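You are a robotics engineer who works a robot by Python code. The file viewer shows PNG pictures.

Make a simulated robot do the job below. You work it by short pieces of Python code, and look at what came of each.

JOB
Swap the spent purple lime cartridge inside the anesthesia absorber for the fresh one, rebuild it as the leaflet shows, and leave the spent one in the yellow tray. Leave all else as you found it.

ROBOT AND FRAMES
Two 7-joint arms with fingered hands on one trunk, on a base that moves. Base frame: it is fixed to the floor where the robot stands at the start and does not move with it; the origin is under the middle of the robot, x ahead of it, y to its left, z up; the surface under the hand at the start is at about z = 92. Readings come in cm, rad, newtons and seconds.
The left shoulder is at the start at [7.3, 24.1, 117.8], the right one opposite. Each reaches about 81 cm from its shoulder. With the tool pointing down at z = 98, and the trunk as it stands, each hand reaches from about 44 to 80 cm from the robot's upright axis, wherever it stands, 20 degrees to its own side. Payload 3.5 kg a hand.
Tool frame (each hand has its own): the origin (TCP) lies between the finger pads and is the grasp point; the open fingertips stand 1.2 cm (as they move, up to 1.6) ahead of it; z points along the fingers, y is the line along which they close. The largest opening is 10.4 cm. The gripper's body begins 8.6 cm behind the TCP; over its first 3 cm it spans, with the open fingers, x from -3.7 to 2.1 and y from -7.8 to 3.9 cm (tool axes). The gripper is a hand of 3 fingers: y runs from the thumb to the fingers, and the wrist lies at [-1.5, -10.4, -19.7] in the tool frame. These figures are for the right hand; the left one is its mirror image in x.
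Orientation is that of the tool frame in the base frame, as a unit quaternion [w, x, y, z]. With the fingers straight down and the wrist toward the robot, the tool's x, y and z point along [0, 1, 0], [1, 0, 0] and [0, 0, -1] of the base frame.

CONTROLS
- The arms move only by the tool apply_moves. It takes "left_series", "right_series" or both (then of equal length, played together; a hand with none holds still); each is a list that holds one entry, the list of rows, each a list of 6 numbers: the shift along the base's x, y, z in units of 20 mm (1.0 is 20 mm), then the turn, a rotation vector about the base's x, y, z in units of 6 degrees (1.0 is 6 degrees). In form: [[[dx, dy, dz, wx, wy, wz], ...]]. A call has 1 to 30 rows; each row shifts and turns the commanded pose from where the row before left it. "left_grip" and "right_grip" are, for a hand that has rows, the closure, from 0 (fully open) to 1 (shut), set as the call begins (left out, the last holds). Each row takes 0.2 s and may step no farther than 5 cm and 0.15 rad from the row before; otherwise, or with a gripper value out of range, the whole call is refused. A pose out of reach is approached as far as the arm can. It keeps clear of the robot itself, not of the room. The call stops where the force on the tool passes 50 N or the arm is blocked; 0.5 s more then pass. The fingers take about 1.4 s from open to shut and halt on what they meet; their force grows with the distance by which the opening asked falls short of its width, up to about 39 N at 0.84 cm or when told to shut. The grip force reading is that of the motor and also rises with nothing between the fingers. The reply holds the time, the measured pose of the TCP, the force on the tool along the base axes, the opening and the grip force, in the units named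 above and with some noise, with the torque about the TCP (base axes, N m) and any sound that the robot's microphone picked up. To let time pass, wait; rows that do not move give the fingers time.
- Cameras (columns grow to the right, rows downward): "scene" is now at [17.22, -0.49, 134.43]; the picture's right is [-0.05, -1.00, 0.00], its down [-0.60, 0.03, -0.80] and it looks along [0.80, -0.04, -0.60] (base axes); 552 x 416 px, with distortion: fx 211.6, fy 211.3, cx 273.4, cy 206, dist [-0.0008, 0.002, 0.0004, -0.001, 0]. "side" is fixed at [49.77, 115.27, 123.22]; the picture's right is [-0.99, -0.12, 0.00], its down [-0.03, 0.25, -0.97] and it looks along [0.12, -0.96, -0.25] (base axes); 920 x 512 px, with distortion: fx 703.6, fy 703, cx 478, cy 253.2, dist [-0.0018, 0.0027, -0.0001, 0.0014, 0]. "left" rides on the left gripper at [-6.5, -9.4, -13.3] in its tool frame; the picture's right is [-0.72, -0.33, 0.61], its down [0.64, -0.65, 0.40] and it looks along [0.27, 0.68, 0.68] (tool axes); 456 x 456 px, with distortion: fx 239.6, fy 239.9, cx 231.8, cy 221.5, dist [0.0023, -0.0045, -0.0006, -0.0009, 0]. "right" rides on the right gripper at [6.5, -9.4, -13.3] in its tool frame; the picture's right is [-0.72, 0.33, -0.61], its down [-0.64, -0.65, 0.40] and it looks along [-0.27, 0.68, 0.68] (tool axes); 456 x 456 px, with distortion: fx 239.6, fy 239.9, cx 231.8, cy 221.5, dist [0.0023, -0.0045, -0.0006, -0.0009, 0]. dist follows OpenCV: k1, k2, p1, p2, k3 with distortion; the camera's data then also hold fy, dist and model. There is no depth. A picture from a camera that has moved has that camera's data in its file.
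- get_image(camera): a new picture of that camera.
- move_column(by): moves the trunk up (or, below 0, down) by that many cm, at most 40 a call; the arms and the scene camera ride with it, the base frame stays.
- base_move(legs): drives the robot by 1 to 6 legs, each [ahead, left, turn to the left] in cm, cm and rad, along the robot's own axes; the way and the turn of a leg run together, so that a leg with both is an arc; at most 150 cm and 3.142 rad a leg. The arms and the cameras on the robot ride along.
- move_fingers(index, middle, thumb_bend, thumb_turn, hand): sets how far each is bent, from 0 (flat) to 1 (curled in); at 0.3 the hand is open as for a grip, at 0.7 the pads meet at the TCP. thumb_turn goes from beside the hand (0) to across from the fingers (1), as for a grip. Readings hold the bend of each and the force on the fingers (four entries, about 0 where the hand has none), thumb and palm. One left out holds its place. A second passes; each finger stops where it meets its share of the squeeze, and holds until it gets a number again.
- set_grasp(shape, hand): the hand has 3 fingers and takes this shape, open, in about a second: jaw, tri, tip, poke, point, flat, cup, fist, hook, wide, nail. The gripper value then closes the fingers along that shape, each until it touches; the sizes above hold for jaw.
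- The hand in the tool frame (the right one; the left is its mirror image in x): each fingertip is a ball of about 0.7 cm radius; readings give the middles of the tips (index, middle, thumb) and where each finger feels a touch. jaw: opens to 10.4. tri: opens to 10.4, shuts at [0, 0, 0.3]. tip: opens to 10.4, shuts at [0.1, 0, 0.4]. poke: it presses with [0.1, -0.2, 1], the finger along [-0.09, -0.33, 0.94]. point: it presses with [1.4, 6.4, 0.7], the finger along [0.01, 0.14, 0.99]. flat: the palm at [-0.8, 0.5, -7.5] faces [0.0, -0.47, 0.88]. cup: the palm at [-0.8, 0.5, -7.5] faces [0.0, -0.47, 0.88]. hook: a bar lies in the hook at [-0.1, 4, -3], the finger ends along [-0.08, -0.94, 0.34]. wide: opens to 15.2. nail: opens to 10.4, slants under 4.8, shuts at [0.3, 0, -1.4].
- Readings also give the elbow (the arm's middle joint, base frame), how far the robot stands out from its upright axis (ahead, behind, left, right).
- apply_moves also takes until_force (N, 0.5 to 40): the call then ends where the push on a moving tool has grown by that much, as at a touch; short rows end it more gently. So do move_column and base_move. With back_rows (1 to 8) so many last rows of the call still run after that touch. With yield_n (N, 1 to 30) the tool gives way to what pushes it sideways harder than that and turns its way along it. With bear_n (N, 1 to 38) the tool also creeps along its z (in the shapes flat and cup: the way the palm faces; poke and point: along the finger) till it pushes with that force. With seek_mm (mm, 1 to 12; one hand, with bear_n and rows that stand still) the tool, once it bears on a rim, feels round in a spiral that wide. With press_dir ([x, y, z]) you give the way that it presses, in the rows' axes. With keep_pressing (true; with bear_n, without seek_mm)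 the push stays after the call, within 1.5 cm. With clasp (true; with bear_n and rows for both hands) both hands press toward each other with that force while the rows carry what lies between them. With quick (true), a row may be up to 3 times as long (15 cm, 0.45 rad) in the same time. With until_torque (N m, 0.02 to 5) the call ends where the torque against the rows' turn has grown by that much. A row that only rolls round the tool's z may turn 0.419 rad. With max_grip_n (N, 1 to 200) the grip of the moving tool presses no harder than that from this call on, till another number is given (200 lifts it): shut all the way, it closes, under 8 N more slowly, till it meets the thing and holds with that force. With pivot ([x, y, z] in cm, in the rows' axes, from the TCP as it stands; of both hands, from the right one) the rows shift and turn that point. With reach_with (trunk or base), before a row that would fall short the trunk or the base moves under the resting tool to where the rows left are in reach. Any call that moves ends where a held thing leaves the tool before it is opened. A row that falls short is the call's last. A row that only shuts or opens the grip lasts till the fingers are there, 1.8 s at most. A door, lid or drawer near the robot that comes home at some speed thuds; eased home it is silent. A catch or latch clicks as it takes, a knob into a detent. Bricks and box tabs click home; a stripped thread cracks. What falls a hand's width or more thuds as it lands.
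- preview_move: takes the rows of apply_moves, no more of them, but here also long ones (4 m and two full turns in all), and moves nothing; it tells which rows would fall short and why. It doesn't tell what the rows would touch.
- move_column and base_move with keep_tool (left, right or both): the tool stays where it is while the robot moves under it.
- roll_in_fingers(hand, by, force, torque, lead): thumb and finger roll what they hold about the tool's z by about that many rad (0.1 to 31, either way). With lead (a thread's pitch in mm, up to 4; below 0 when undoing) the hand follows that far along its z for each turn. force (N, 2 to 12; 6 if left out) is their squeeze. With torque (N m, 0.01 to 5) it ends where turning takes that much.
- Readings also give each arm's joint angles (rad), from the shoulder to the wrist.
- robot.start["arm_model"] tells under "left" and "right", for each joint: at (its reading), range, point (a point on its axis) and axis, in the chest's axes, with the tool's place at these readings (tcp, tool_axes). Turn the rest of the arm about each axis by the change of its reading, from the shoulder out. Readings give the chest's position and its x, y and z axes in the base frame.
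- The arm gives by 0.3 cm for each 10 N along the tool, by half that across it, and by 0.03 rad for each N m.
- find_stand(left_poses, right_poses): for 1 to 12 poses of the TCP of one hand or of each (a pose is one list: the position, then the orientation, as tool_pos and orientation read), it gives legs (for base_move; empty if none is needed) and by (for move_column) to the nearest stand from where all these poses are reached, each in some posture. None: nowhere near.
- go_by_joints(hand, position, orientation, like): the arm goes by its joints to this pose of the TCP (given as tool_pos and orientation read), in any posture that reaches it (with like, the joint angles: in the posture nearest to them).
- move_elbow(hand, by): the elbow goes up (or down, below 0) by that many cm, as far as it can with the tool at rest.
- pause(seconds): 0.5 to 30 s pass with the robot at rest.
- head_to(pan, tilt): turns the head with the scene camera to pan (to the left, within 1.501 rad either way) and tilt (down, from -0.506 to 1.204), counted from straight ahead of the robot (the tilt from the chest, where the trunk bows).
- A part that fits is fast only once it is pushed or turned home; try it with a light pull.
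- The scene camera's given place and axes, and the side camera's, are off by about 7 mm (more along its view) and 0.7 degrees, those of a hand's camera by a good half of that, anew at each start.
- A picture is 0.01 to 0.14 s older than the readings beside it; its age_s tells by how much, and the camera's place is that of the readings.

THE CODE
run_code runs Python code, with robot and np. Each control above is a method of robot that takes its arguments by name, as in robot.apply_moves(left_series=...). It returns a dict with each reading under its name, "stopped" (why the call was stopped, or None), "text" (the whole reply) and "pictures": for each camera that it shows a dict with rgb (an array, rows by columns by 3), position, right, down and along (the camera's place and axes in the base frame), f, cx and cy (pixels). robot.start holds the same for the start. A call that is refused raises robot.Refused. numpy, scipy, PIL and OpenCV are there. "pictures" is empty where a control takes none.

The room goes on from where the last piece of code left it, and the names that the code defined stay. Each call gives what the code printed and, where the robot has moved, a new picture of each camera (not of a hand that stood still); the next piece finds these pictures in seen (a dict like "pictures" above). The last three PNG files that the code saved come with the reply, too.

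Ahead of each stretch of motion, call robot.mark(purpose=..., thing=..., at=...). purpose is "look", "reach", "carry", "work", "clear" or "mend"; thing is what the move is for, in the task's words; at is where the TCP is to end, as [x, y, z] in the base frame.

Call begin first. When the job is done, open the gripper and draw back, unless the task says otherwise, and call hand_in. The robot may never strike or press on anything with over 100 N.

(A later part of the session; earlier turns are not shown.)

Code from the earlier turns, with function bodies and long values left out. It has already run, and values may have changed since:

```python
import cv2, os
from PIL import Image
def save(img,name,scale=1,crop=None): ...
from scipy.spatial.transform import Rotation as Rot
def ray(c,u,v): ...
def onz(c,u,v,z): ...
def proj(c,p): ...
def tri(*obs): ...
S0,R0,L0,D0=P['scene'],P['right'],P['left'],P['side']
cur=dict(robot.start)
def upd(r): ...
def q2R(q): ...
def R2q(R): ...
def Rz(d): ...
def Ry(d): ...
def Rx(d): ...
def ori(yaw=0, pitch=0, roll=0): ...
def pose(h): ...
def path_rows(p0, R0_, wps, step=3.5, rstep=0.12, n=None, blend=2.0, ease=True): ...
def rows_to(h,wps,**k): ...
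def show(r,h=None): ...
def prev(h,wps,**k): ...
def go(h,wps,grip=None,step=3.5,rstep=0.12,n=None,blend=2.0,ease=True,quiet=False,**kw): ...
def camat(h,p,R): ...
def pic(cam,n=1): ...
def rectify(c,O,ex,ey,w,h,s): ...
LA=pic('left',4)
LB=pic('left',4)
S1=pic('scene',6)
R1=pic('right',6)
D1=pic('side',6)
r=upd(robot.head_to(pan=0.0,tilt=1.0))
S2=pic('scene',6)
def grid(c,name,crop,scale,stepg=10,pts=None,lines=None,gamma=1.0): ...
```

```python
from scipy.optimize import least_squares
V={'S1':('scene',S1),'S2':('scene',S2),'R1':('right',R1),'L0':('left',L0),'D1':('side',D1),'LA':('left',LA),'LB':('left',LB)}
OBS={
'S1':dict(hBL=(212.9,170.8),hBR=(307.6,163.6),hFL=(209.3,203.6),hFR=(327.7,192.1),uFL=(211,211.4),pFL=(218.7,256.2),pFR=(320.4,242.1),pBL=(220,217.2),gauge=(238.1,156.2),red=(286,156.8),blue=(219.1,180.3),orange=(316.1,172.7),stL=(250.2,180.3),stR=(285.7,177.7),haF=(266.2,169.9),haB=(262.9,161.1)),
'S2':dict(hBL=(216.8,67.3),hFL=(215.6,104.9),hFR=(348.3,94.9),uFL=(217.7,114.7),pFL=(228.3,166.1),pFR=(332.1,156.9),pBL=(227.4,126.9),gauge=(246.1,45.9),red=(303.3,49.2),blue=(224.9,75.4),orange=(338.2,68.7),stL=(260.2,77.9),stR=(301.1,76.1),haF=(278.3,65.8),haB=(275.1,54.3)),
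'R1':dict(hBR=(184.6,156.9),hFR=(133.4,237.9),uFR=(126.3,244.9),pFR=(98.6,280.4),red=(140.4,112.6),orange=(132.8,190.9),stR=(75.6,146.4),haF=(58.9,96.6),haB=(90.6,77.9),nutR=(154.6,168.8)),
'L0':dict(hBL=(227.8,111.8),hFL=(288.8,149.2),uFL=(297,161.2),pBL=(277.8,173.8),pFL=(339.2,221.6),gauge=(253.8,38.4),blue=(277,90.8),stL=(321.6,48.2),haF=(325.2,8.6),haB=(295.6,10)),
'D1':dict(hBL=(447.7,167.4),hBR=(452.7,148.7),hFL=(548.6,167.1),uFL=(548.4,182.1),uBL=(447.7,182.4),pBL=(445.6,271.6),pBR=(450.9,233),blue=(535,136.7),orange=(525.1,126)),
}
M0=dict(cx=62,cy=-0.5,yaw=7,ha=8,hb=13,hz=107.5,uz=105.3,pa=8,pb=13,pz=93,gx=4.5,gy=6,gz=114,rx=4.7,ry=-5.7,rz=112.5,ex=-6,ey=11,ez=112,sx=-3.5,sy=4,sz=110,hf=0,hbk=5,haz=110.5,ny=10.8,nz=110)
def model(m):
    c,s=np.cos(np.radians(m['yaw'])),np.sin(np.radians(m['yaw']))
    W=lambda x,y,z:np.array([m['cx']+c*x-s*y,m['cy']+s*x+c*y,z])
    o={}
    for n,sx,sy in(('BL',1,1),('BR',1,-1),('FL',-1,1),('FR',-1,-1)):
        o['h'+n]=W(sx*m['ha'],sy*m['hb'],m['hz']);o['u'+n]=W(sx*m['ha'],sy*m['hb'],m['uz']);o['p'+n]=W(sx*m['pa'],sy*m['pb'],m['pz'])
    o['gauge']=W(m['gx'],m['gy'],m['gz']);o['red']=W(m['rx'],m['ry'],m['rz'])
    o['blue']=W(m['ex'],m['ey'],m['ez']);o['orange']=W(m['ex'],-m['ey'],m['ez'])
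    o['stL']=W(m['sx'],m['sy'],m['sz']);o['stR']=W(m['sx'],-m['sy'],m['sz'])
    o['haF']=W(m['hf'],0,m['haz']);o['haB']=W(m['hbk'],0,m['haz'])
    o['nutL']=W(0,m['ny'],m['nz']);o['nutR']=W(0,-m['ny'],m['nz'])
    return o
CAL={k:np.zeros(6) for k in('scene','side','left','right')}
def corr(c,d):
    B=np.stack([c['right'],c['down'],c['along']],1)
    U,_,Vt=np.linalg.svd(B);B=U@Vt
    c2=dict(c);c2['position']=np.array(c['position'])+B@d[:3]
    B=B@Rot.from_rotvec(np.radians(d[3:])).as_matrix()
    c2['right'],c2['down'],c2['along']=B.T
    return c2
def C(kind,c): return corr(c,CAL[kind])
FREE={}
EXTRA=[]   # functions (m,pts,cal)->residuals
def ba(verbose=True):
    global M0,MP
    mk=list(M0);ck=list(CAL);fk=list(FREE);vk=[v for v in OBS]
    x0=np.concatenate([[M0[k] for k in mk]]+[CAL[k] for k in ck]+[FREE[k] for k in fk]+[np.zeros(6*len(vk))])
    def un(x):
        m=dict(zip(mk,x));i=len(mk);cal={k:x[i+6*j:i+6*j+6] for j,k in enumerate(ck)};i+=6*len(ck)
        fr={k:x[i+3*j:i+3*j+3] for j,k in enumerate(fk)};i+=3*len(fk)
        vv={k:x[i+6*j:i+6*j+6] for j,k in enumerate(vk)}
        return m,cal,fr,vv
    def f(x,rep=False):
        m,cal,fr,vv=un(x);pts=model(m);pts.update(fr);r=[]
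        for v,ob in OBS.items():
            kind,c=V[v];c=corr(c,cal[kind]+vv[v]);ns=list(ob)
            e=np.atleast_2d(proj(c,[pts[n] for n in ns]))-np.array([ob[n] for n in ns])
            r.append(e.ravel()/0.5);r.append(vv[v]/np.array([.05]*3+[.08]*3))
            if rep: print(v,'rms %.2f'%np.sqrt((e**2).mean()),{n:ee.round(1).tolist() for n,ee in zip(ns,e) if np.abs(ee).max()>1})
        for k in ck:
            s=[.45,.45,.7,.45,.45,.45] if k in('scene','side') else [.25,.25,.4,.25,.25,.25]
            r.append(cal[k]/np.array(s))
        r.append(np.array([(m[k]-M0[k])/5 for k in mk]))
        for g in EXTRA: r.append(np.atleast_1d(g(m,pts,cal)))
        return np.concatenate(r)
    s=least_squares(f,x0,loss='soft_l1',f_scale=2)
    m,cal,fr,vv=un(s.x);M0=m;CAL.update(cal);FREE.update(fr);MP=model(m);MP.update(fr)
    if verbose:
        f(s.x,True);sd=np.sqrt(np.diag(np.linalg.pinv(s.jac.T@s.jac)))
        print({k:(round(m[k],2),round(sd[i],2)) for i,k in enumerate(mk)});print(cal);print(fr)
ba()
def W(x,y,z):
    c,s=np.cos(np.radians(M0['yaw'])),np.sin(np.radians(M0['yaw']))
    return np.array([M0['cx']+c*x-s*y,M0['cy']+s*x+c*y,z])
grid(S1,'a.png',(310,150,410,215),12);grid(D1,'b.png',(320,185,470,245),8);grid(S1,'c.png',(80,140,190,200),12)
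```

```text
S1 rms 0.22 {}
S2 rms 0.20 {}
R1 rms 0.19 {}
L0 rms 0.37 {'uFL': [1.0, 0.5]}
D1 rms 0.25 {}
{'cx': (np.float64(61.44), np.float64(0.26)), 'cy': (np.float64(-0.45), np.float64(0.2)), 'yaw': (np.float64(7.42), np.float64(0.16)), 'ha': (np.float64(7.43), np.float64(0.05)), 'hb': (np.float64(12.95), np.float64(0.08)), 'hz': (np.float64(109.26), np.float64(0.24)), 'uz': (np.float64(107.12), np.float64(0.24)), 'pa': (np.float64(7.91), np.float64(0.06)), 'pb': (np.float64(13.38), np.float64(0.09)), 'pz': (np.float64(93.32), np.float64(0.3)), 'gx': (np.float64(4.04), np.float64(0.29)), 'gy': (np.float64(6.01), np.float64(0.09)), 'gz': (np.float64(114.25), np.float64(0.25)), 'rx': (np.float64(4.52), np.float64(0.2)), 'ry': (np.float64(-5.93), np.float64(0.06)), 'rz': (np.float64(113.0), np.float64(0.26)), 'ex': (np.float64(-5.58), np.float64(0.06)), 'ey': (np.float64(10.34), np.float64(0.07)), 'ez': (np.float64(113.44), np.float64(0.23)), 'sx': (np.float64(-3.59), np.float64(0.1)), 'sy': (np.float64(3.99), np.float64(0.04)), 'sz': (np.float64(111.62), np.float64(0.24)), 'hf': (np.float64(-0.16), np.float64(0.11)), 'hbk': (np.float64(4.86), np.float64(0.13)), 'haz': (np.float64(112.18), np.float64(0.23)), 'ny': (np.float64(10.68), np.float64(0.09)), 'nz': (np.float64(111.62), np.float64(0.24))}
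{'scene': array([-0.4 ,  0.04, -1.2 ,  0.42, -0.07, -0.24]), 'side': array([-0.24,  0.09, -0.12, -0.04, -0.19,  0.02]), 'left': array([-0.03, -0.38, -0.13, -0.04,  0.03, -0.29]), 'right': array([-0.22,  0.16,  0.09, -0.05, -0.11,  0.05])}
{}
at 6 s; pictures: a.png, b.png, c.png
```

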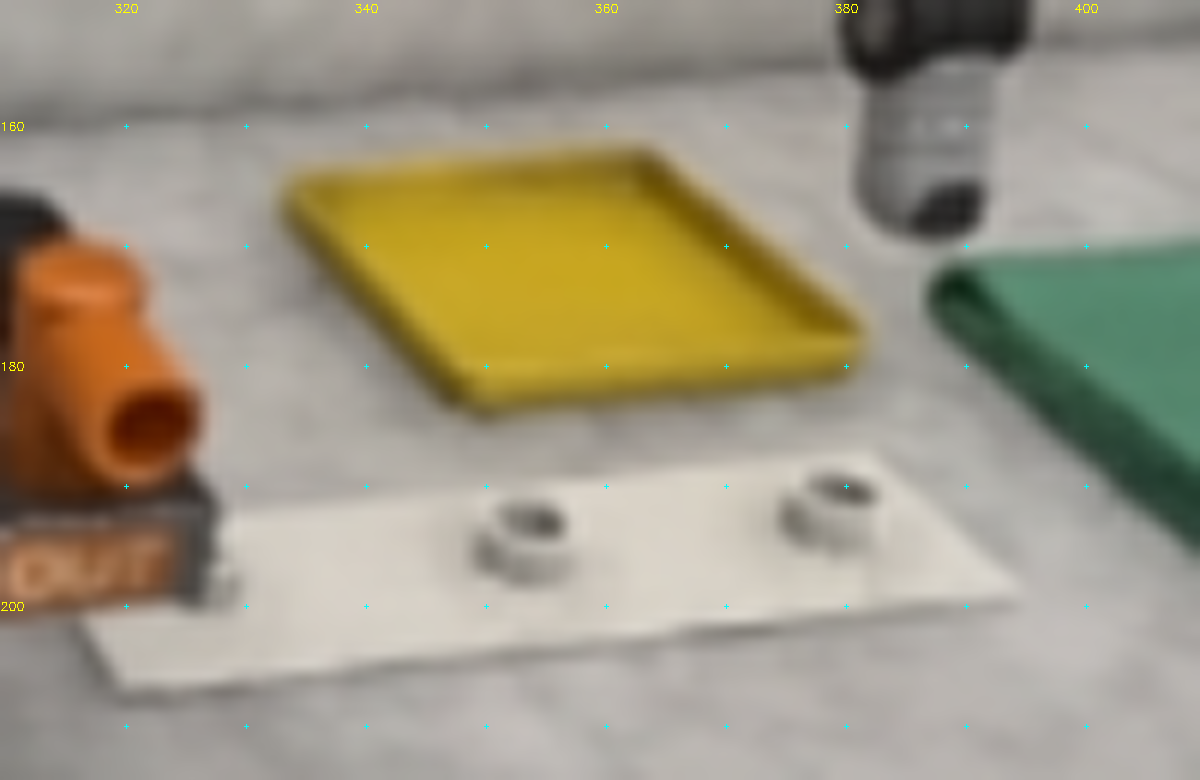

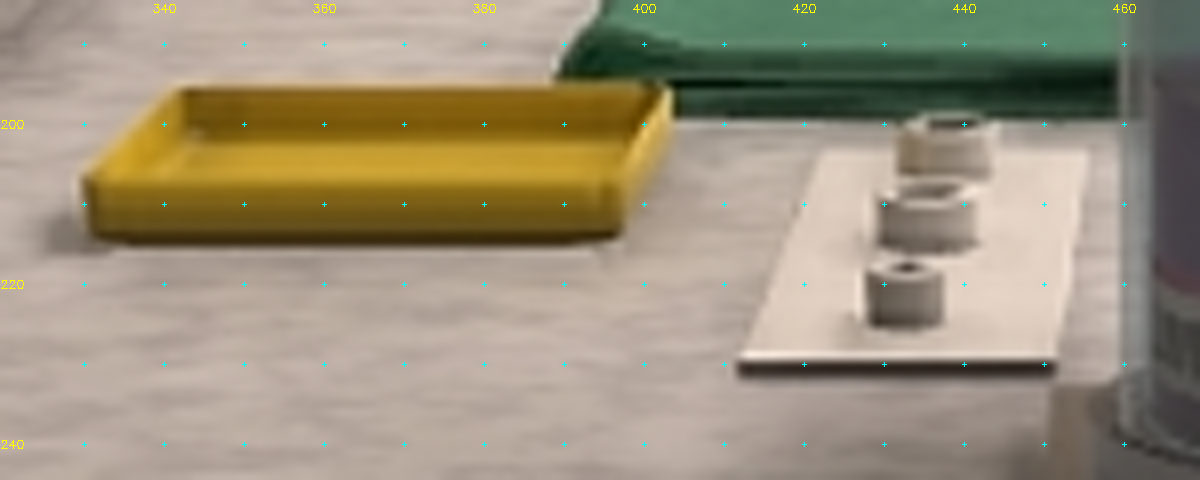

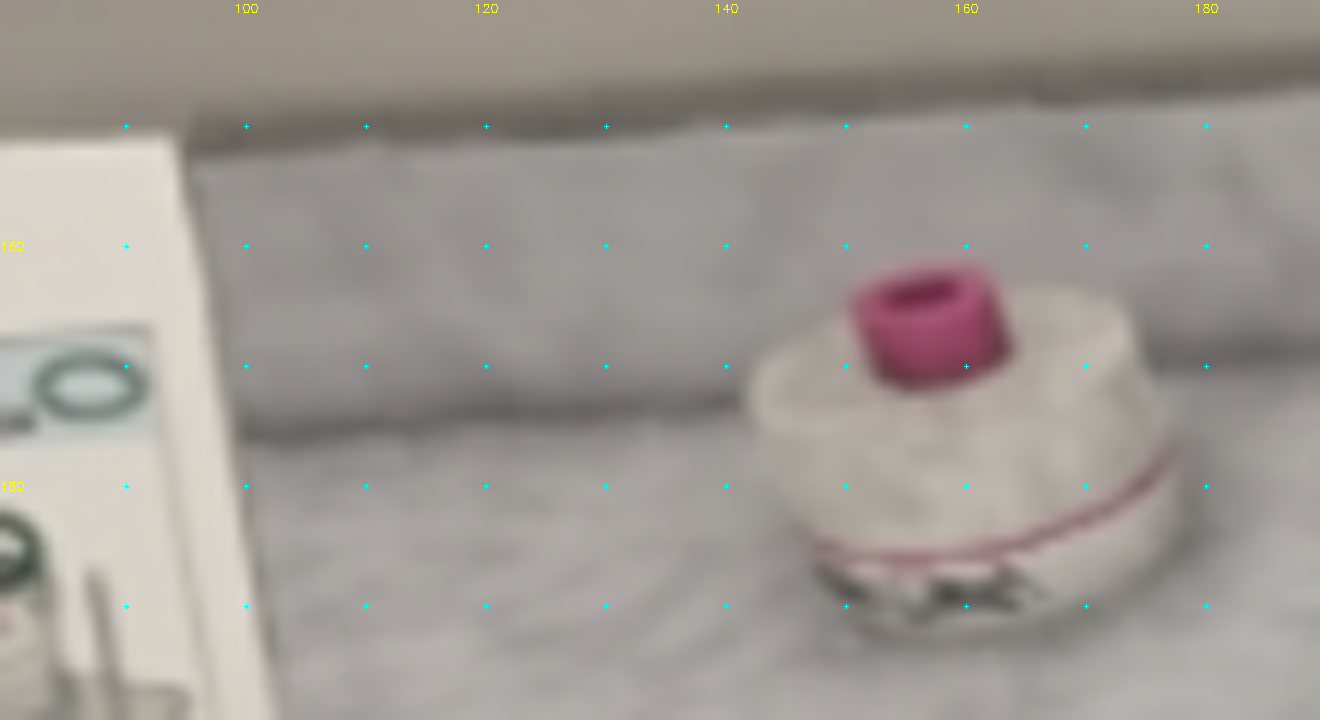

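```python
OBS['S1'].update(tBL=(333.1,165),tBR=(363.9,161.9),tFR=(381.7,177.5),tFL=(348.5,180.8),sFL=(319.7,207.2),sFR=(394.7,199.1),sBR=(381.9,187.1),ho2=(353.9,193),ho3=(379.5,190.5),fresh=(155.9,163.9),lTR=(94.2,150.7))
OBS['D1'].update(tBL=(329.6,206.8),tBR=(341.4,195.6),tFR=(403.7,195.3),tFL=(397.7,207),sBL=(411.7,229.2),sFL=(451.6,229.2),sBR=(422.4,203.2),sFR=(455.8,203.2),ho1=(432.7,218),ho2=(435.6,208.4),ho3=(438,200),fresh=(237.1,258.8),lTR=(494.9,112.3))
OBS['R1'].update(sBL=(184.6,197.7),sFL=(170.8,223.6),ho1=(196.3,216.6),ho2=(231.1,240.9))
OBS['LA']=dict(lTR=(273,63))
for n in 'tBL tBR tFR tFL sBL sFL sBR sFR ho1 ho2 ho3 fresh lTR'.split():
    FREE[n]=tri(*[(C(*V[v]),*OBS[v][n]) for v in OBS if n in OBS[v]])[0]
ba()
AM=robot.start['arm_model']
def fk(h,q,full=False):
    a=AM[h];T=np.eye(4);pts=[]
    for i in range(7):
        p=np.array(a['point'][i]);ax=np.array(a['axis'][i]);ax=ax/np.linalg.norm(ax)
        pts.append(T[:3,:3]@p+T[:3,3])
        R=Rot.from_rotvec(ax*(q[i]-a['at'][i])).as_matrix();M=np.eye(4);M[:3,:3]=R;M[:3,3]=p-R@p;T=T@M
    p=T[:3,:3]@np.array(a['tcp'])+T[:3,3];R=T[:3,:3]@np.array(a['tool_axes']).T
    return (p,R,np.array(pts)) if full else (p,R)
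def chest(): return np.array(cur['chest position']),np.array(cur['chest axes']).T
cp,cR=chest()
for h in('left','right'):
    p,R,pts=fk(h,cur[h+'_joint angles'],True);print(cp+cR@p,cur[h+'_tool_pos'],cp+cR@pts[3],cur[h+'_elbow'])
    print(np.linalg.norm(pts[3]-pts[1]),np.linalg.norm(pts[5]-pts[3]))
```

```text
S1 rms 0.25 {}
S2 rms 0.21 {}
R1 rms 0.19 {}
L0 rms 0.37 {'uFL': [1.1, 0.5]}
D1 rms 0.19 {}
LA rms 0.22 {}
{'cx': (np.float64(61.32), np.float64(0.24)), 'cy': (np.float64(-0.41), np.float64(0.21)), 'yaw': (np.float64(7.46), np.float64(0.15)), 'ha': (np.float64(7.41), np.float64(0.04)), 'hb': (np.float64(12.89), np.float64(0.07)), 'hz': (np.float64(109.29), np.float64(0.23)), 'uz': (np.float64(107.16), np.float64(0.23)), 'pa': (np.float64(7.87), np.float64(0.06)), 'pb': (np.float64(13.32), np.float64(0.08)), 'pz': (np.float64(93.4), np.float64(0.28)), 'gx': (np.float64(4.01), np.float64(0.29)), 'gy': (np.float64(5.98), np.float64(0.09)), 'gz': (np.float64(114.24), np.float64(0.24)), 'rx': (np.float64(4.55), np.float64(0.2)), 'ry': (np.float64(-5.9), np.float64(0.06)), 'rz': (np.float64(112.98), np.float64(0.25)), 'ex': (np.float64(-5.58), np.float64(0.06)), 'ey': (np.float64(10.29), np.float64(0.06)), 'ez': (np.float64(113.46), np.float64(0.22)), 'sx': (np.float64(-3.57), np.float64(0.1)), 'sy': (np.float64(3.97), np.float64(0.04)), 'sz': (np.float64(111.62), np.float64(0.23)), 'hf': (np.float64(-0.16), np.float64(0.1)), 'hbk': (np.float64(4.84), np.float64(0.13)), 'haz': (np.float64(112.18), np.float64(0.23)), 'ny': (np.float64(10.64), np.float64(0.08)), 'nz': (np.float64(111.64), np.float64(0.23))}
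{'scene': array([-0.39, -0.01, -1.04,  0.37, -0.1 , -0.29]), 'side': array([-0.06, -0.03,  0.08, -0.07, -0.21,  0.02]), 'left': array([ 0.01, -0.39, -0.12, -0.08, -0.02, -0.34]), 'right': array([-0.39,  0.17,  0.03, -0.04, -0.  ,  0.05])}
{'tBL': array([100.48, -30.37,  94.29]), 'tBR': array([102.53, -44.98,  94.23]), 'tFR': array([ 87.65, -46.15,  94.42]), 'tFL': array([ 85.81, -32.29,  94.29]), 'sBL': array([ 79.39, -17.13,  92.83]), 'sFL': array([ 71.63, -18.14,  92.83]), 'sBR': array([ 82.83, -44.43,  92.96]), 'sFR': array([ 75.04, -45.37,  92.92]), 'ho1': array([ 76.01, -21.33,  94.34]), 'ho2': array([ 77.19, -31.07,  94.4 ]), 'ho3': array([ 78.48, -41.06,  94.39]), 'fresh': array([ 88.26,  38.62, 101.49]), 'lTR': array([ 58.05,  33.22, 118.49])}
[ 38.11  70.08 113.94] [38.27, 70.16, 113.93] [  7.32  54.27 119.58] [7.58, 54.49, 119.42]
30.295082063882617 27.98184862147789
[ 52.84 -20.53 119.95] [52.88, -20.57, 120.06] [ 33.42 -39.33 119.56] [33.16, -39.55, 119.67]
30.29604618262775 27.987972990875047
at 6 s; pictures: none, as the robot has not moved
```

```python
def rod(ax,t):
    K=np.array([[0,-ax[2],ax[1]],[ax[2],0,-ax[0]],[-ax[1],ax[0],0]]);return np.eye(3)+np.sin(t)*K+(1-np.cos(t))*K@K
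AMn={h:dict(p=np.array(AM[h]['point']),a=np.array(AM[h]['axis'])/np.linalg.norm(AM[h]['axis'],axis=1)[:,None],at=np.array(AM[h]['at']),rg=np.array(AM[h]['range']),tcp=np.array(AM[h]['tcp']),T=Rot.from_matrix(np.array(AM[h]['tool_axes']).T).as_matrix()) for h in AM}
def fk2(h,q):
    a=AMn[h];R=np.eye(3);t=np.zeros(3);ps=[];ax=[]
    for i in range(7):
        p=a['p'][i];ps.append(R@p+t);ax.append(R@a['a'][i]);Ri=rod(a['a'][i],q[i]-a['at'][i]);t=t+R@(p-Ri@p);R=R@Ri
    return R@a['tcp']+t,R@a['T'],np.array(ps),np.array(ax)
WOFF={h:AMn[h]['T'].T@(AMn[h]['p'][5]-AMn[h]['tcp']) for h in AM}
def ik(h,p,R,sw,ch,q0=None):
    # sw: elbow swivel in degrees, 0 = outward, +90 = up
    cp,cR=ch;pl=cR.T@(np.array(p)-cp);Rl=cR.T@R.as_matrix();a=AMn[h]
    S=a['p'][1];Wr=pl+Rl@WOFF[h];d=np.linalg.norm(Wr-S);u=(Wr-S)/d
    if d>58.0: return None
    up=cR.T@np.array([0,0,1.]);up=up-u*(up@u);up/=np.linalg.norm(up);out=np.cross(up,u)*(1 if h=='left' else -1)
    l=(30.3**2-27.98**2+d*d)/(2*d);rr=np.sqrt(max(30.3**2-l*l,0));s=np.radians(sw)
    E=S+u*l+rr*(np.cos(s)*out+np.sin(s)*up);tn=-np.sin(s)*out+np.cos(s)*up
    q=np.array(a['at'] if q0 is None else q0,float)
    for it in range(60):
        t,Rt,ps,ax=fk2(h,q)
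        e=np.concatenate([pl-t,20*Rot.from_matrix(Rl@Rt.T).as_rotvec(),[tn@(E-ps[3])]])
        if np.abs(e).max()<0.02: break
        J=np.zeros((7,7));J[:3]=np.cross(ax,t-ps).T;J[3:6]=20*ax.T;J[6,:3]=np.cross(ax[:3],ps[3]-ps[:3])@tn
        dq=np.linalg.solve(J.T@J+0.3*np.eye(7),J.T@e);q=q+dq*min(1,0.4/np.abs(dq).max())
    else: return None
    mg=np.minimum(q-a['rg'][:,0],a['rg'][:,1]-q)
    return q,mg,cp+ps[3]@cR.T,cp+ps[5]@cR.T
def stand(bx,by,hd,dz,pitch=8.5):
    R=Rz(hd);return np.array([bx,by,0])+R.apply([5.2,0,118+dz]),(R*Ry(pitch)).as_matrix()
lTR=FREE['lTR'];ldir=Rz(7.46).apply([0,1,0]);ldown=Rz(7.46).apply([-0.5,0,-0.866])
def leafdist(a,b):
    pts=a+np.linspace(0,1,15)[:,None]*(b-a);q=pts-lTR
    s=np.clip(q@ldir,0,42);t=np.clip(q@ldown,0,30)
    return np.linalg.norm(q-s[:,None]*ldir-t[:,None]*ldown,axis=1).min()
def feas(h,p,R,ch,leaf=False):
    o=[]
    for sw in(-60,-40,-20,0,20,40,60):
        s=ik(h,p,R,sw,ch)
        o.append('  --  ' if s is None else ('%5.2f'%s[1].min()+'j%d'%(s[1].argmin()+1)+('/%2.0f'%leafdist(s[2],s[3]) if leaf else '')))
    return ' '.join(o)
tray=np.mean([FREE[k] for k in('tBL','tBR','tFL','tFR')],0);print(tray)
for st in[(18,-3,7,10),(19,-8,0,10),(19,-8,0,18)]:
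    ch=stand(*st);print(st)
    for n,h,p,R in[('nutR','right',W(0,-10.6,111),ori(82)),('nutL','left',W(0,10.6,111),ori(-68)),('handle','right',W(1,0,111),ori(97)),('handle up','right',W(1,0,118),ori(97)),('head down','right',(62,-33,96.5),ori(97)),
      ('cart R up','right',W(0,0,122),ori(30,15)),('cart L up','left',W(0,0,122),ori(0,10)),('tray','right',(94,-38.5,101),ori(0,15)),('fresh','left',(88.3,38.6,100.3),ori(35,10)),('fresh0','left',(88.3,38.6,100.3),ori(30,0))]:
        print('%10s'%n,feas(h,p,R,ch,h=='left'))
```

```text
[ 94.12 -38.44  94.31]
(18, -3, 7, 10)
      nutR  0.11j6  0.41j6  0.46j4  0.46j4  0.43j3  0.03j3 -0.55j6
      nutL  0.14j6/ 8  0.43j6/ 9  0.48j4/11  0.48j4/14  0.48j4/16  0.16j3/18 -0.49j5/18
    handle  0.16j6  0.43j6  0.70j4  0.70j4  0.62j3  0.20j5 -0.41j6
 handle up  0.07j6  0.35j6  0.63j6  0.75j4  0.55j5  0.11j5 -0.52j6
 head down -0.02j6  0.25j6  0.53j6  0.79j4  0.35j3 -0.28j3 -0.56j6
 cart R up -0.20j6 -0.02j6  0.20j4  0.20j4  0.20j4  0.20j4  0.07j1
 cart L up -0.35j6/19 -0.27j6/14 -0.08j6/13  0.16j6/18  0.45j6/26  0.45j4/33  0.20j1/38
      tray  0.94j2  0.97j4  0.97j4  0.97j4  0.62j3  0.17j3  0.49j2
     fresh  0.64j2/ 2  0.74j2/ 1  0.74j4/ 1  0.74j4/ 3  0.63j3/ 4  0.26j3/ 6  0.27j2/ 7
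    fresh0   --     --     --     --     --     --     --  
(19, -8, 0, 10)
      nutR  0.17j6  0.45j6  0.60j4  0.60j4  0.60j4  0.27j3 -0.38j6
      nutL  0.08j6/ 7  0.32j4/10  0.32j4/12  0.32j4/14  0.22j3/17 -0.18j3/18 -0.64j6/17
    handle  0.23j6  0.48j6  0.61j2  0.66j2  0.63j2  0.20j5 -0.42j5
 handle up  0.15j6  0.39j6  0.58j2  0.64j2  0.56j5  0.13j5 -0.38j5
 head down  0.07j6  0.34j6  0.62j6  0.77j4  0.46j3 -0.04j3 -0.48j6
 cart R up -0.08j6  0.05j6  0.25j6  0.41j4  0.41j4  0.41j4  0.21j1
 cart L up -0.52j6/20 -0.40j6/14 -0.16j6/12  0.13j6/18  0.20j4/26  0.20j4/34  0.05j1/38
      tray  0.75j2  0.88j2  0.92j4  0.91j4  0.62j3  0.22j3  0.30j2
     fresh  0.85j6/ 3  0.89j6/ 1  0.96j6/ 0  0.99j4/ 3  0.61j3/ 5  0.18j3/ 7  0.42j2/11
    fresh0  0.71j4/ 3  0.72j4/ 1  0.72j4/ 2  0.72j4/ 4  0.63j3/ 6  0.22j3/ 8  0.53j2/ 8
(19, -8, 0, 18)
      nutR  0.30j6  0.57j6  0.61j4  0.61j4  0.55j3  0.22j3 -0.20j6
      nutL  0.20j6/13  0.33j4/12  0.33j4/13  0.33j4/15  0.29j3/17 -0.14j3/18 -0.43j6/18
    handle  0.36j6  0.54j2  0.63j2  0.65j2  0.60j2  0.25j5 -0.52j5
 handle up  0.25j6  0.49j6  0.62j2  0.66j2  0.63j2  0.21j5 -0.43j5
 head down  0.20j6  0.45j6  0.71j6  0.92j4  0.60j3 -0.23j6 -0.26j6
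 cart R up  0.09j6  0.19j6  0.34j6  0.34j4  0.34j4  0.34j4  0.34j4
 cart L up -0.33j6/18 -0.26j6/13 -0.07j6/13  0.11j4/21  0.11j4/29  0.11j4/36  0.11j4/40
      tray  0.69j4  0.69j4  0.69j4  0.69j4  0.66j3  0.28j3  0.35j2
     fresh  0.79j4/ 4  0.79j4/ 3  0.79j4/ 3  0.79j4/ 5  0.69j3/ 7  0.28j3/ 9  0.45j2/ 9
    fresh0  0.44j4/ 6  0.44j4/ 6  0.44j4/ 7  0.44j4/ 7  0.45j4/ 8  0.33j3/ 9  0.44j4/ 8
at 6 s; pictures: none, as the robot has not moved
```

```python
for st in[(18,8,25,12),(18,12,20,12),(18,8,32,15),(17.5,14,25,15)]:
    ch=stand(*st);print(st,'R shoulder',ch[0]+ch[1]@AMn['right']['p'][1])
    for n,h,p,R in[('nutR','right',W(0,-10.6,111),ori(82)),('nutL','left',W(0,10.6,111),ori(-68)),('nutL R','right',W(0,10.6,111),ori(90)),('handle','right',W(1,0,111),ori(97)),('handle up','right',W(1,0,118),ori(97)),('head down','right',(62,-33,96.5),ori(97)),
      ('cart up','right',W(0,0,122),ori(60,0)),('cart up10','right',W(0,0,122),ori(60,12)),('cart in','right',W(0,0,105),ori(60,12)),('tray','right',(94,-38.5,101),ori(0,12)),('fresh','right',(88.3,38.6,100.3),ori(45,12)),('fresh20','right',(88.3,38.6,100.3),ori(45,20)),('fresh0','right',(88.3,38.6,100.3),ori(45,0))]:
        print('%10s'%n,feas(h,p,R,ch,h=='left'))
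print(robot.find_stand(right_poses=[[88.3,38.6,100.3]+R2q(ori(45,12)),[94,-38.5,101]+R2q(ori(0,12)),list(W(1,0,118))+R2q(ori(97)),list(W(0,0,122))+R2q(ori(60,12))])['text'])
```

```text
(18, 8, 25, 12) R shoulder [ 34.67 -10.76 129.7 ]
      nutR -0.00j6  0.25j4  0.25j4  0.25j4 -1.45j3 -1.25j3 -0.90j6
      nutL  0.17j2/11  0.31j2/11  0.40j2/12  0.44j2/14  0.41j2/16  0.32j2/17 -0.30j5/18
    nutL R  0.10j6  0.20j4  0.20j4  0.20j4  0.20j4 -0.14j3 -0.60j6
    handle  0.03j6  0.27j4  0.27j4  0.27j4 -0.39j3 -0.61j3 -0.83j6
 handle up -0.01j6  0.31j6  0.31j4  0.28j3 -0.40j3 -0.61j3 -0.94j6
 head down -0.20j6  0.04j6  0.29j6  0.22j1  0.53j3 -2.20j3 -0.57j6
   cart up -0.08j6  0.08j4  0.08j4 -0.40j1 -0.58j1 -0.67j3 -0.96j6
 cart up10 -0.02j4 -0.02j4 -0.02j4 -1.21j1 -0.91j3 -0.92j3 -0.82j6
   cart in -0.04j4 -0.04j4 -0.04j4 -0.04j4 -1.47j3 -0.99j3 -0.33j6
      tray  0.85j4  0.85j4  0.85j4 -1.25j3 -2.22j3  0.01j3  0.84j6
     fresh   --     --     --     --     --     --     --  
   fresh20   --     --     --     --     --     --     --  
    fresh0   --     --     --     --     --     --     --  
(18, 12, 20, 12) R shoulder [ 32.97  -8.14 129.7 ]
      nutR -0.02j6  0.29j6  0.36j4  0.36j4 -1.31j3 -1.15j3 -0.88j6
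      nutL  0.17j2/10  0.31j2/10  0.40j2/11  0.44j2/13  0.41j2/16  0.32j2/17 -0.18j5/18
    nutL R  0.10j6  0.23j4  0.23j4  0.23j4  0.23j4 -0.15j3 -0.63j6
    handle  0.01j6  0.32j6  0.34j4  0.34j4 -0.29j3 -0.56j3 -0.83j6
 handle up -0.03j6  0.28j6  0.38j4  0.38j4 -0.32j3 -0.57j3 -0.95j6
 head down -0.19j6  0.03j6  0.25j6  0.44j1  0.43j3 -1.86j3 -0.50j6
   cart up -0.04j6  0.15j4  0.15j4 -0.37j1 -0.55j1 -0.68j3 -0.94j6
 cart up10  0.06j4  0.06j4  0.06j4 -1.18j1 -0.91j3 -0.93j3 -0.79j6
   cart in  0.03j4  0.03j4  0.03j4  0.03j4 -1.41j3 -0.98j3 -0.37j6
      tray  0.44j4  0.44j4  0.45j4 -1.75j3  0.45j4 -0.01j5  0.44j4
     fresh   --     --     --     --     --     --     --  
   fresh20  0.22j2  0.27j2  0.30j2  0.31j2  0.29j2  0.25j3  0.03j2
    fresh0   --     --     --     --     --     --     --  
(18, 8, 32, 15) R shoulder [ 36.83  -8.59 132.7 ]
      nutR -0.02j6  0.21j4  0.21j4  0.21j4 -1.91j3 -1.65j3 -0.91j6
      nutL  0.07j2/13  0.18j2/13  0.25j2/14  0.27j2/15  0.24j2/17  0.16j2/18 -0.35j5/18
    nutL R  0.10j4  0.10j4  0.10j4  0.10j4 -0.04j3 -0.39j3 -0.59j6
    handle  0.03j6  0.19j4  0.19j4  0.19j4 -1.15j3 -0.99j3 -0.84j6
 handle up -0.01j6  0.20j4  0.20j4 -1.47j3 -0.99j3 -0.97j3 -0.98j6
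 head down -0.19j6  0.04j6  0.28j6  0.19j1  0.39j3 -2.64j3 -0.50j6
   cart up -0.04j6 -0.04j4 -0.04j4 -1.37j1 -1.03j3 -1.01j3 -1.01j6
 cart up10 -0.12j4 -0.12j4 -0.12j4 -1.65j1 -1.36j3 -1.27j3 -0.82j6
   cart in -0.06j4 -0.06j4 -0.06j4 -0.06j4 -0.06j4 -1.64j3 -0.31j6
      tray  0.83j4  0.83j4  0.83j4  0.83j4 -0.90j3  0.01j5  0.83j4
     fresh  0.39j2  0.45j2  0.45j4  0.45j4  0.45j4  0.27j3  0.16j2
   fresh20  0.46j2  0.55j2  0.60j2  0.62j2  0.59j2  0.25j3  0.11j2
    fresh0   --     --     --     --     --     --     --  
(17.5, 14, 25, 15) R shoulder [ 34.17  -4.76 132.7 ]
      nutR -0.04j6  0.27j6  0.38j4  0.38j4 -1.79j3 -1.51j3 -0.86j6
      nutL  0.05j2/12  0.16j2/11  0.23j2/13  0.25j2/14  0.22j2/16  0.14j2/17 -0.21j5/18
    nutL R  0.11j6  0.16j4  0.16j4  0.16j4 -0.07j3 -0.41j3 -0.65j6
    handle -0.01j6  0.31j6  0.31j4  0.31j4 -0.96j3 -0.90j3 -0.85j6
 handle up -0.04j6  0.27j6  0.33j4 -1.23j3 -0.87j3 -0.90j3 -0.98j6
 head down -0.15j6  0.04j6  0.23j6  0.42j6  0.20j3 -2.64j3 -0.38j6
   cart up -0.01j6  0.08j4  0.08j4 -1.35j1 -1.05j3 -1.03j3 -0.96j6
 cart up10  0.02j4  0.02j4  0.02j4 -1.66j3 -1.37j3 -1.27j3 -0.78j6
   cart in  0.07j4  0.07j4  0.07j4  0.07j4  0.07j4 -1.57j3 -0.38j6
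      tray   --     --     --     --     --     --     --  
     fresh  0.37j2  0.43j2  0.47j2  0.48j2  0.46j2  0.26j3  0.11j2
   fresh20  0.44j2  0.53j2  0.59j2  0.60j2  0.57j2  0.25j3  0.08j2
    fresh0   --     --     --     --     --     --     --  
legs: [[22.5, -15.0, 0.0], [0.0, 0.0, 1.571]]
by: 0.0
at 6 s; pictures: scene, side
```

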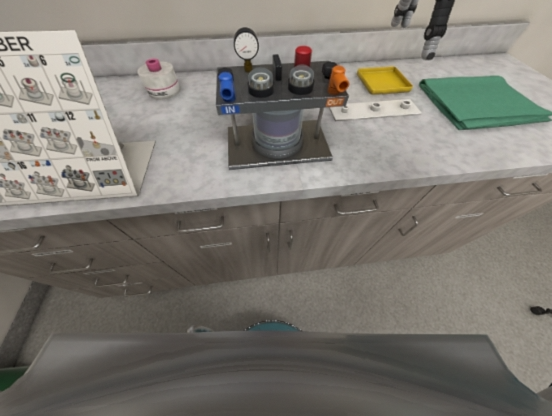

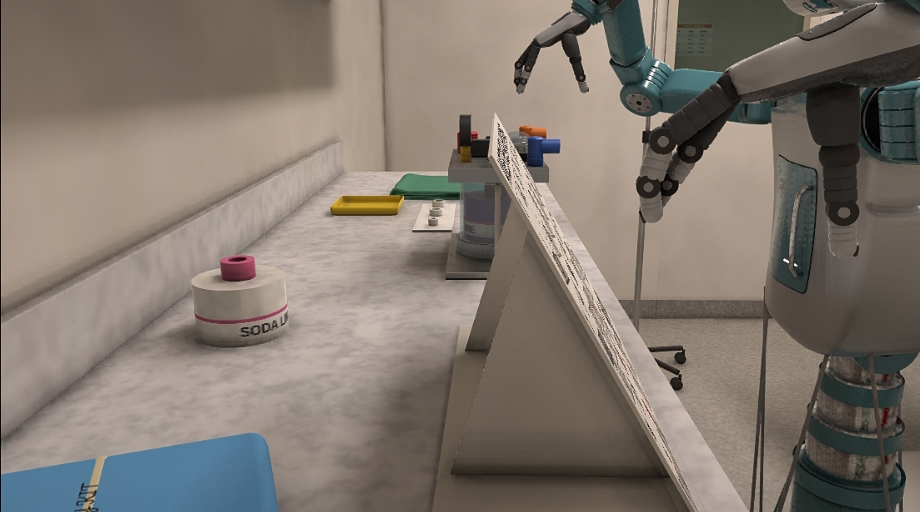

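```python
def both_rows(wl,wr,**k):
    n=max(len(rows_to('left',wl,**k)),len(rows_to('right',wr,**k)))
    return rows_to('left',wl,n=n,**k),rows_to('right',wr,n=n,**k)
def go2(wl,wr,lg=None,rg=None,step=3.5,rstep=0.12,blend=2.0,preview=False,**kw):
    a,b=both_rows(wl,wr,step=step,rstep=rstep,blend=blend)
    if preview:
        print(robot.preview_move(left_series=[a],right_series=[b])['text']);return
    if lg is not None: kw['left_grip']=lg
    if rg is not None: kw['right_grip']=rg
    r=upd(robot.apply_moves(left_series=[a],right_series=[b],**kw));show(r);return r
robot.mark(purpose='reach',thing='nuts on the absorber head',at=[52.9,-20.6,132])
r=upd(robot.move_column(by=12));show(r);print(cur['chest position'],cur['chest axes'],cur['stands out'])
go2([((41,19,121),ori(-75))],[((43,-19,121),ori(75))],preview=True)
ch=chest()
for st in[(18,-2,7.5),(19,-3,7.5)]:
    R=Rz(st[2]);chs=(np.array([st[0],st[1],0])+R.apply(ch[0]-[0.28,-0.08,0]),R.as_matrix()@ch[1]);print(st)
    for n,h,p,R in[('nutR','right',W(0,-10.6,111),ori(82)),('nutL','left',W(0,10.6,111),ori(-68)),('handle up','right',W(1,0,118),ori(97)),('head down','right',(62,-33,96.5),ori(97)),
      ('cart up','right',W(0,0,122),ori(50,10)),('tray','right',(94,-38.5,101),ori(0,10)),('tray hi','right',(94,-38.5,106),ori(0,10))]:
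        print('%10s'%n,feas(h,p,R,chs,h=='left'))
```

```text
left pos [38.04, 70.12, 126.05] z [ 0.18 -0.02 -0.98] y [ 0.98 -0.08  0.18] F [0.5, 0.2, -1.3] M [0.03, 0.01, -0.03] gap 10.37 gf 0.2 ff [0.0, 0.1, 0.1, 0.1, 0.1, 0.0] q [ 1.33  1.54 -0.61  0.93  1.7  -1.45 -0.7 ] elbow [7.59, 53.9, 131.01]
right pos [52.87, -20.54, 131.9] z [ 0. -0. -1.] y [1. 0. 0.] F [0.4, -0.1, -0.2] M [-0.02, -0.01, -0.01] gap 10.35 gf 0.2 ff [0.1, 0.0, 0.0, 0.0, 0.0, 0.0] q [ 1.58  0.51 -0.69  1.64  0.94 -2.01  0.71] elbow [31.78, -36.92, 130.55]
t 7.8 stopped None []
[2.36, -0.04, 129.98] [[0.9979, 0.0, -0.065], [0.0, 1.0, 0.0], [0.065, 0.0, 0.9979]] [60.5, 24.0, 78.0, 44.8]
every row is in reach
left fingertips at the last pose, as now bent (base frame): [[41.9, 13.2, 120.5], [43.6, 13.6, 120.4], [39.5, 24.7, 120.6]]
right fingertips at the last pose, as now bent (base frame): [[43.9, -13.3, 120.7], [45.6, -13.6, 120.6], [41.4, -24.7, 120.9]]
(18, -2, 7.5)
      nutR  0.16j6  0.44j6  0.58j4  0.58j4  0.44j3  0.03j3 -0.45j6
      nutL  0.21j6/11  0.48j6/11  0.62j4/12  0.62j4/15  0.56j3/17  0.20j3/18 -0.49j5/18
 handle up  0.11j6  0.37j6  0.64j6  0.85j4  0.53j5  0.09j5 -0.44j6
 head down  0.03j6  0.28j6  0.53j6  0.77j6  0.54j3 -0.37j6 -0.43j6
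   cart up  0.09j6  0.34j6  0.37j4  0.37j4  0.37j4  0.31j3  0.03j3
      tray   --     --     --     --     --     --     --  
   tray hi  0.51j4  0.52j4  0.52j4  0.51j4  0.52j4  0.25j3  0.51j4
(19, -3, 7.5)
      nutR  0.16j6  0.45j6  0.54j4  0.54j4  0.45j3  0.04j3 -0.45j6
      nutL  0.19j6/10  0.47j6/11  0.57j4/12  0.57j4/15  0.54j3/17  0.17j3/18 -0.51j5/18
 handle up  0.11j6  0.38j6  0.65j6  0.82j4  0.55j5  0.11j5 -0.44j6
 head down  0.03j6  0.29j6  0.55j6  0.80j6  0.51j3 -0.39j6 -0.46j6
   cart up  0.07j6  0.31j6  0.36j4  0.36j4  0.36j4  0.35j3  0.07j3
      tray  0.59j4  0.59j4  0.60j4  0.59j4  0.59j4  0.28j3  0.59j4
   tray hi  0.70j4  0.70j4  0.70j4  0.70j4  0.62j3  0.21j3  0.57j2
at 8 s; pictures: scene, right, left, side
```

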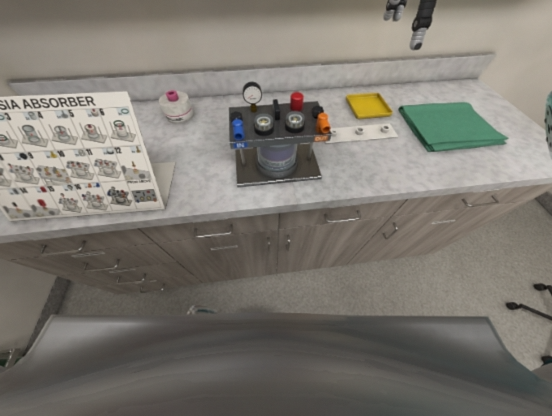

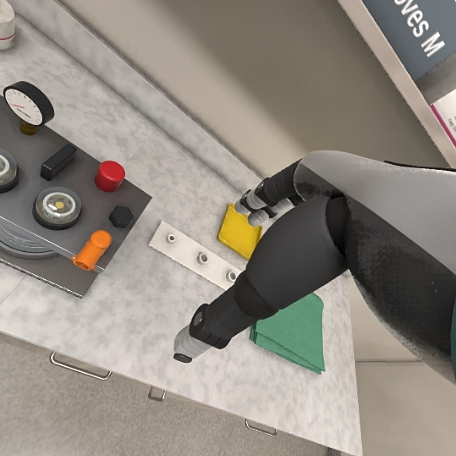

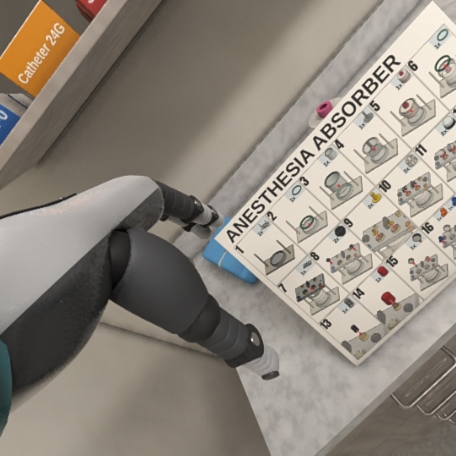

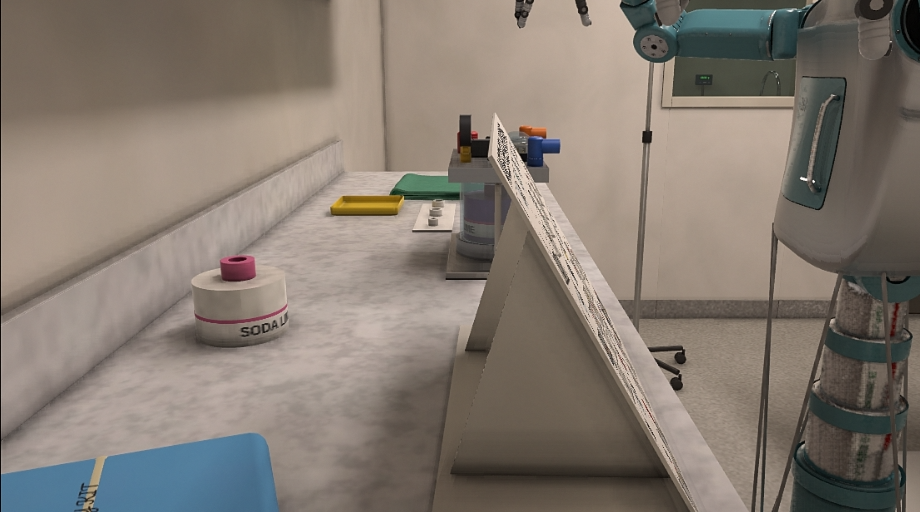

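```python
S3=pic('scene',4);R3=pic('right',4)
robot.mark(purpose='reach',thing='nuts on the absorber head',at=[63.5,-16,121])
upd(robot.set_grasp(shape='tip',hand='right'));upd(robot.set_grasp(shape='tip',hand='left'))
r=go2([((42,18,121),ori(-75))],[((42.5,-18,121),ori(75))],lg=0.5,rg=0.5)
print(cur['left_fingertips'],cur['right_fingertips'],cur['stands out'])
if not r['stopped']:
    r=upd(robot.base_move(legs=[[18.9,-5.0,0.129]]));print(r['text'])
```

```text
left pos [42.13, 18.01, 120.86] z [ 0.  0. -1.] y [ 0.26 -0.97 -0.  ] F [-0.8, -0.8, -1.0] M [0.01, 0.0, -0.03] gap 4.98 gf 0.0 ff [0.0, 0.0, 0.1, 0.2, 0.0, 0.1] q [ 1.37  0.9  -0.86  1.91  1.79 -1.49 -0.3 ] elbow [24.1, 46.31, 126.31]
right pos [42.57, -17.74, 121.06] z [-0.   -0.01 -1.  ] y [ 0.26  0.97 -0.01] F [0.2, -0.2, -0.1] M [-0.01, -0.02, 0.0] gap 5.08 gf 0.0 ff [0.0, 0.0, 0.0, 0.0, 0.0, 0.0] q [ 1.29  0.82 -0.72  1.88  1.72 -1.59 -0.3 ] elbow [25.91, -44.62, 124.51]
t 13.6 stopped None []
[[-0.04, 3.31, 0.5], [0.94, -0.37, -4.66], [0.01, -3.42, 0.33]] [[0.03, 3.32, 0.43], [-0.94, -0.4, -4.72], [-0.02, -3.34, 0.35]] [47.2, 24.0, 54.0, 52.5]
clock: 15.5
left_tool_pos: [58.92, 19.39, 120.82]
left_orientation: [0.0, 0.981, 0.196, 0.001]
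left_force: [0.0, -0.1, 0.0]
left_moment: [-0.01, 0.02, -0.01]
left_finger_gap: 4.98
left_grip_force: 0.1
left_shape: tip
left_bend: [0.5, 0.93, 0.53, 1.0]
left_finger forces: [0.1, 0.1, 0.1, 0.0, 0.1, 0.0]
left_fingertips: [[-0.04, 3.31, 0.5], [0.94, -0.37, -4.66], [0.01, -3.42, 0.33]]
left_joint angles: [1.37, 0.902, -0.855, 1.915, 1.787, -1.485, -0.304]
left_elbow: [37.86, 45.44, 126.24]
right_tool_pos: [64.01, -16.09, 120.95]
right_orientation: [-0.001, 0.065, 0.998, -0.002]
right_force: [0.4, 0.7, 0.5]
right_moment: [0.01, 0.0, -0.01]
right_finger_gap: 5.08
right_grip_force: 0.0
right_shape: tip
right_bend: [0.5, 0.93, 0.51, 1.0]
right_finger forces: [0.1, 0.0, 0.0, 0.0, 0.0, 0.0]
right_fingertips: [[0.03, 3.32, 0.43], [-0.94, -0.4, -4.72], [-0.02, -3.34, 0.35]]
right_joint angles: [1.285, 0.819, -0.716, 1.883, 1.723, -1.593, -0.3]
right_elbow: [50.78, -44.74, 124.25]
trunk travel left (down, up): [-39.6, 35.9]
robot x, y, heading: [19.33, -4.01, 0.128]
stands out: [47.2, 24.0, 54.0, 52.6]
chest position: [21.76, -3.53, 130.18]
chest axes: [[0.9895, 0.129, -0.0645], [-0.1293, 0.9916, 0.0001], [0.0639, 0.0082, 0.9979]]
head pan, tilt: [0.0, 1.002]
at 15 s; pictures: scene, right, left, side
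```

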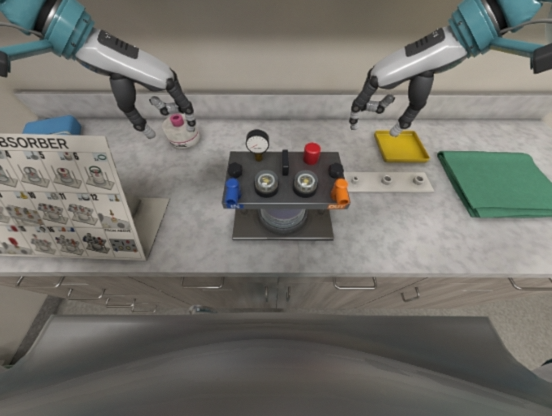

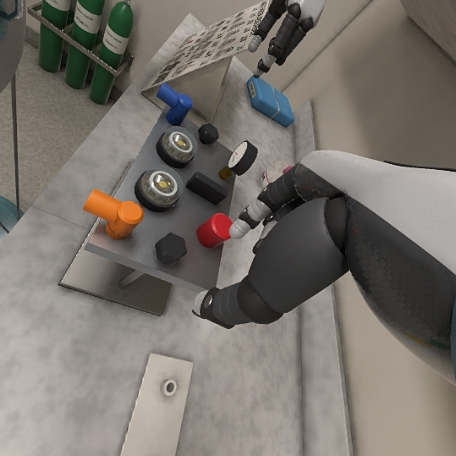

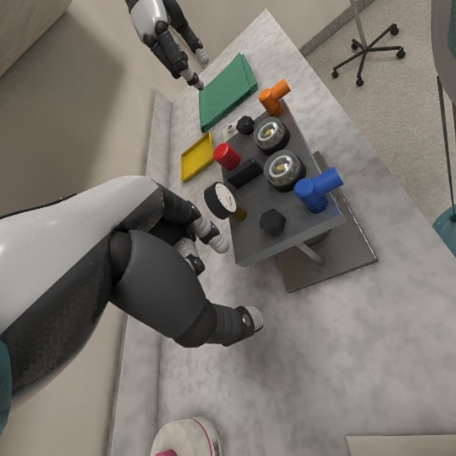

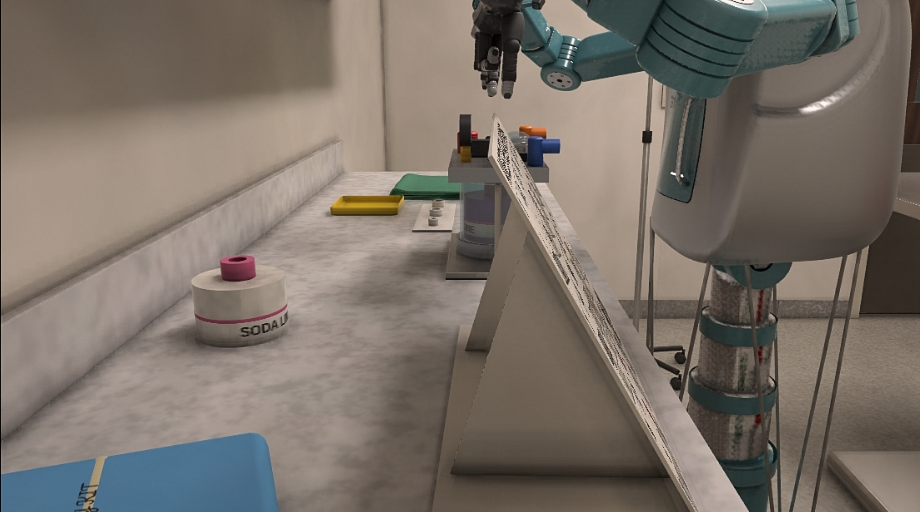

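```python
S4=pic('scene',6);R4=pic('right',6);L4=pic('left',6);D4=pic('side',4)
cur4=dict(cur)
pts=np.array(list(MP.values()))
grid(C('right',R4),'a.png',(50,75,270,325),5,pts=pts,gamma=0.6);grid(C('left',L4),'b.png',(190,70,390,300),6,pts=pts,gamma=0.6);grid(C('scene',S4),'c.png',(210,115,360,250),9,pts=pts,gamma=0.7)
for nm,k,c in(('R4','right',R4),('L4','left',L4),('S4','scene',S4)):
    print(nm,{n:proj(C(k,c),p).round(1).tolist() for n,p in MP.items()})
```

```text
R4 {'hBL': [242.2, 157.4], 'uBL': [235.1, 163.8], 'pBL': [200.5, 196.8], 'hBR': [219.8, 290.1], 'uBR': [210.4, 293.5], 'pBR': [167.4, 312.8], 'hFL': [171.9, 105.0], 'uFL': [166.3, 114.3], 'pFL': [136.6, 158.9], 'hFR': [97.9, 240.5], 'uFR': [93.1, 247.6], 'pFR': [67.1, 280.8], 'gauge': [241.2, 154.8], 'red': [227.6, 223.0], 'blue': [190.8, 101.5], 'orange': [140.3, 210.3], 'stL': [185.9, 143.8], 'stR': [169.7, 184.1], 'haF': [202.7, 174.3], 'haB': [231.8, 193.1], 'nutL': [215.2, 131.8], 'nutR': [181.4, 243.9], 'tBL': [279.5, 491.9], 'tBR': [275.8, 641.9], 'tFR': [181.2, 669.2], 'tFL': [204.9, 496.5], 'sBL': [197.6, 359.7], 'sFL': [155.8, 349.7], 'sBR': [143.2, 639.9], 'sFR': [69.1, 654.0], 'ho1': [175.7, 382.4], 'ho2': [154.4, 473.6], 'ho3': [125.0, 602.1], 'fresh': [293.8, 170.6], 'lTR': [258.8, 46.5]}
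L4 {'hBL': [238.7, 265.8], 'uBL': [247.6, 270.1], 'pBL': [289.2, 293.7], 'hBR': [220.5, 148.1], 'uBR': [227.2, 154.4], 'pBR': [260.6, 187.8], 'hFL': [347.1, 216.0], 'uFL': [352.4, 223.9], 'pFL': [381.2, 261.1], 'hFR': [286.1, 98.0], 'uFR': [291.6, 107.0], 'pFR': [321.1, 150.9], 'gauge': [229.5, 198.5], 'red': [223.3, 150.5], 'blue': [308.8, 188.1], 'orange': [267.8, 94.0], 'stL': [285.2, 168.2], 'stR': [271.7, 132.9], 'haF': [255.8, 160.6], 'haB': [229.1, 178.6], 'nutL': [273.2, 221.1], 'nutR': [245.5, 122.9], 'tBL': [181.9, 181.7], 'tBR': [181.8, 154.8], 'tFR': [210.5, 131.9], 'tFL': [213.9, 157.6], 'sBL': [234.0, 188.8], 'sFL': [257.5, 173.7], 'sBR': [223.7, 130.6], 'sFR': [242.1, 116.2], 'ho1': [240.1, 169.0], 'ho2': [235.5, 146.6], 'ho3': [231.4, 127.2], 'fresh': [160.2, 477.0], 'lTR': [289.7, 561.6]}
S4 {'hBL': [230.0, 150.9], 'uBL': [231.5, 157.4], 'pBL': [237.7, 189.8], 'hBR': [338.0, 151.4], 'uBR': [335.8, 157.9], 'pBR': [325.7, 190.1], 'hFL': [221.4, 202.4], 'uFL': [223.5, 208.0], 'pFL': [231.9, 237.6], 'hFR': [350.0, 202.9], 'uFR': [346.9, 208.6], 'pFR': [333.5, 238.0], 'gauge': [257.0, 144.3], 'red': [312.3, 147.5], 'blue': [232.0, 182.0], 'orange': [341.0, 182.5], 'stL': [266.1, 180.3], 'stR': [305.5, 180.4], 'haF': [285.5, 165.9], 'haB': [284.8, 149.2], 'nutL': [234.7, 166.9], 'nutR': [335.9, 167.4], 'tBL': [374.7, 130.5], 'tBR': [414.5, 130.6], 'tFR': [428.6, 159.1], 'tFL': [386.2, 159.3], 'sBL': [339.4, 172.0], 'sFL': [343.6, 191.2], 'sBR': [424.2, 172.4], 'sFR': [433.8, 191.9], 'ho1': [354.8, 178.2], 'ho2': [386.6, 178.5], 'ho3': [419.2, 178.7], 'fresh': [175.3, 117.4], 'lTR': [105.1, 136.2]}
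at 15 s; pictures: a.png, b.png, c.png
```

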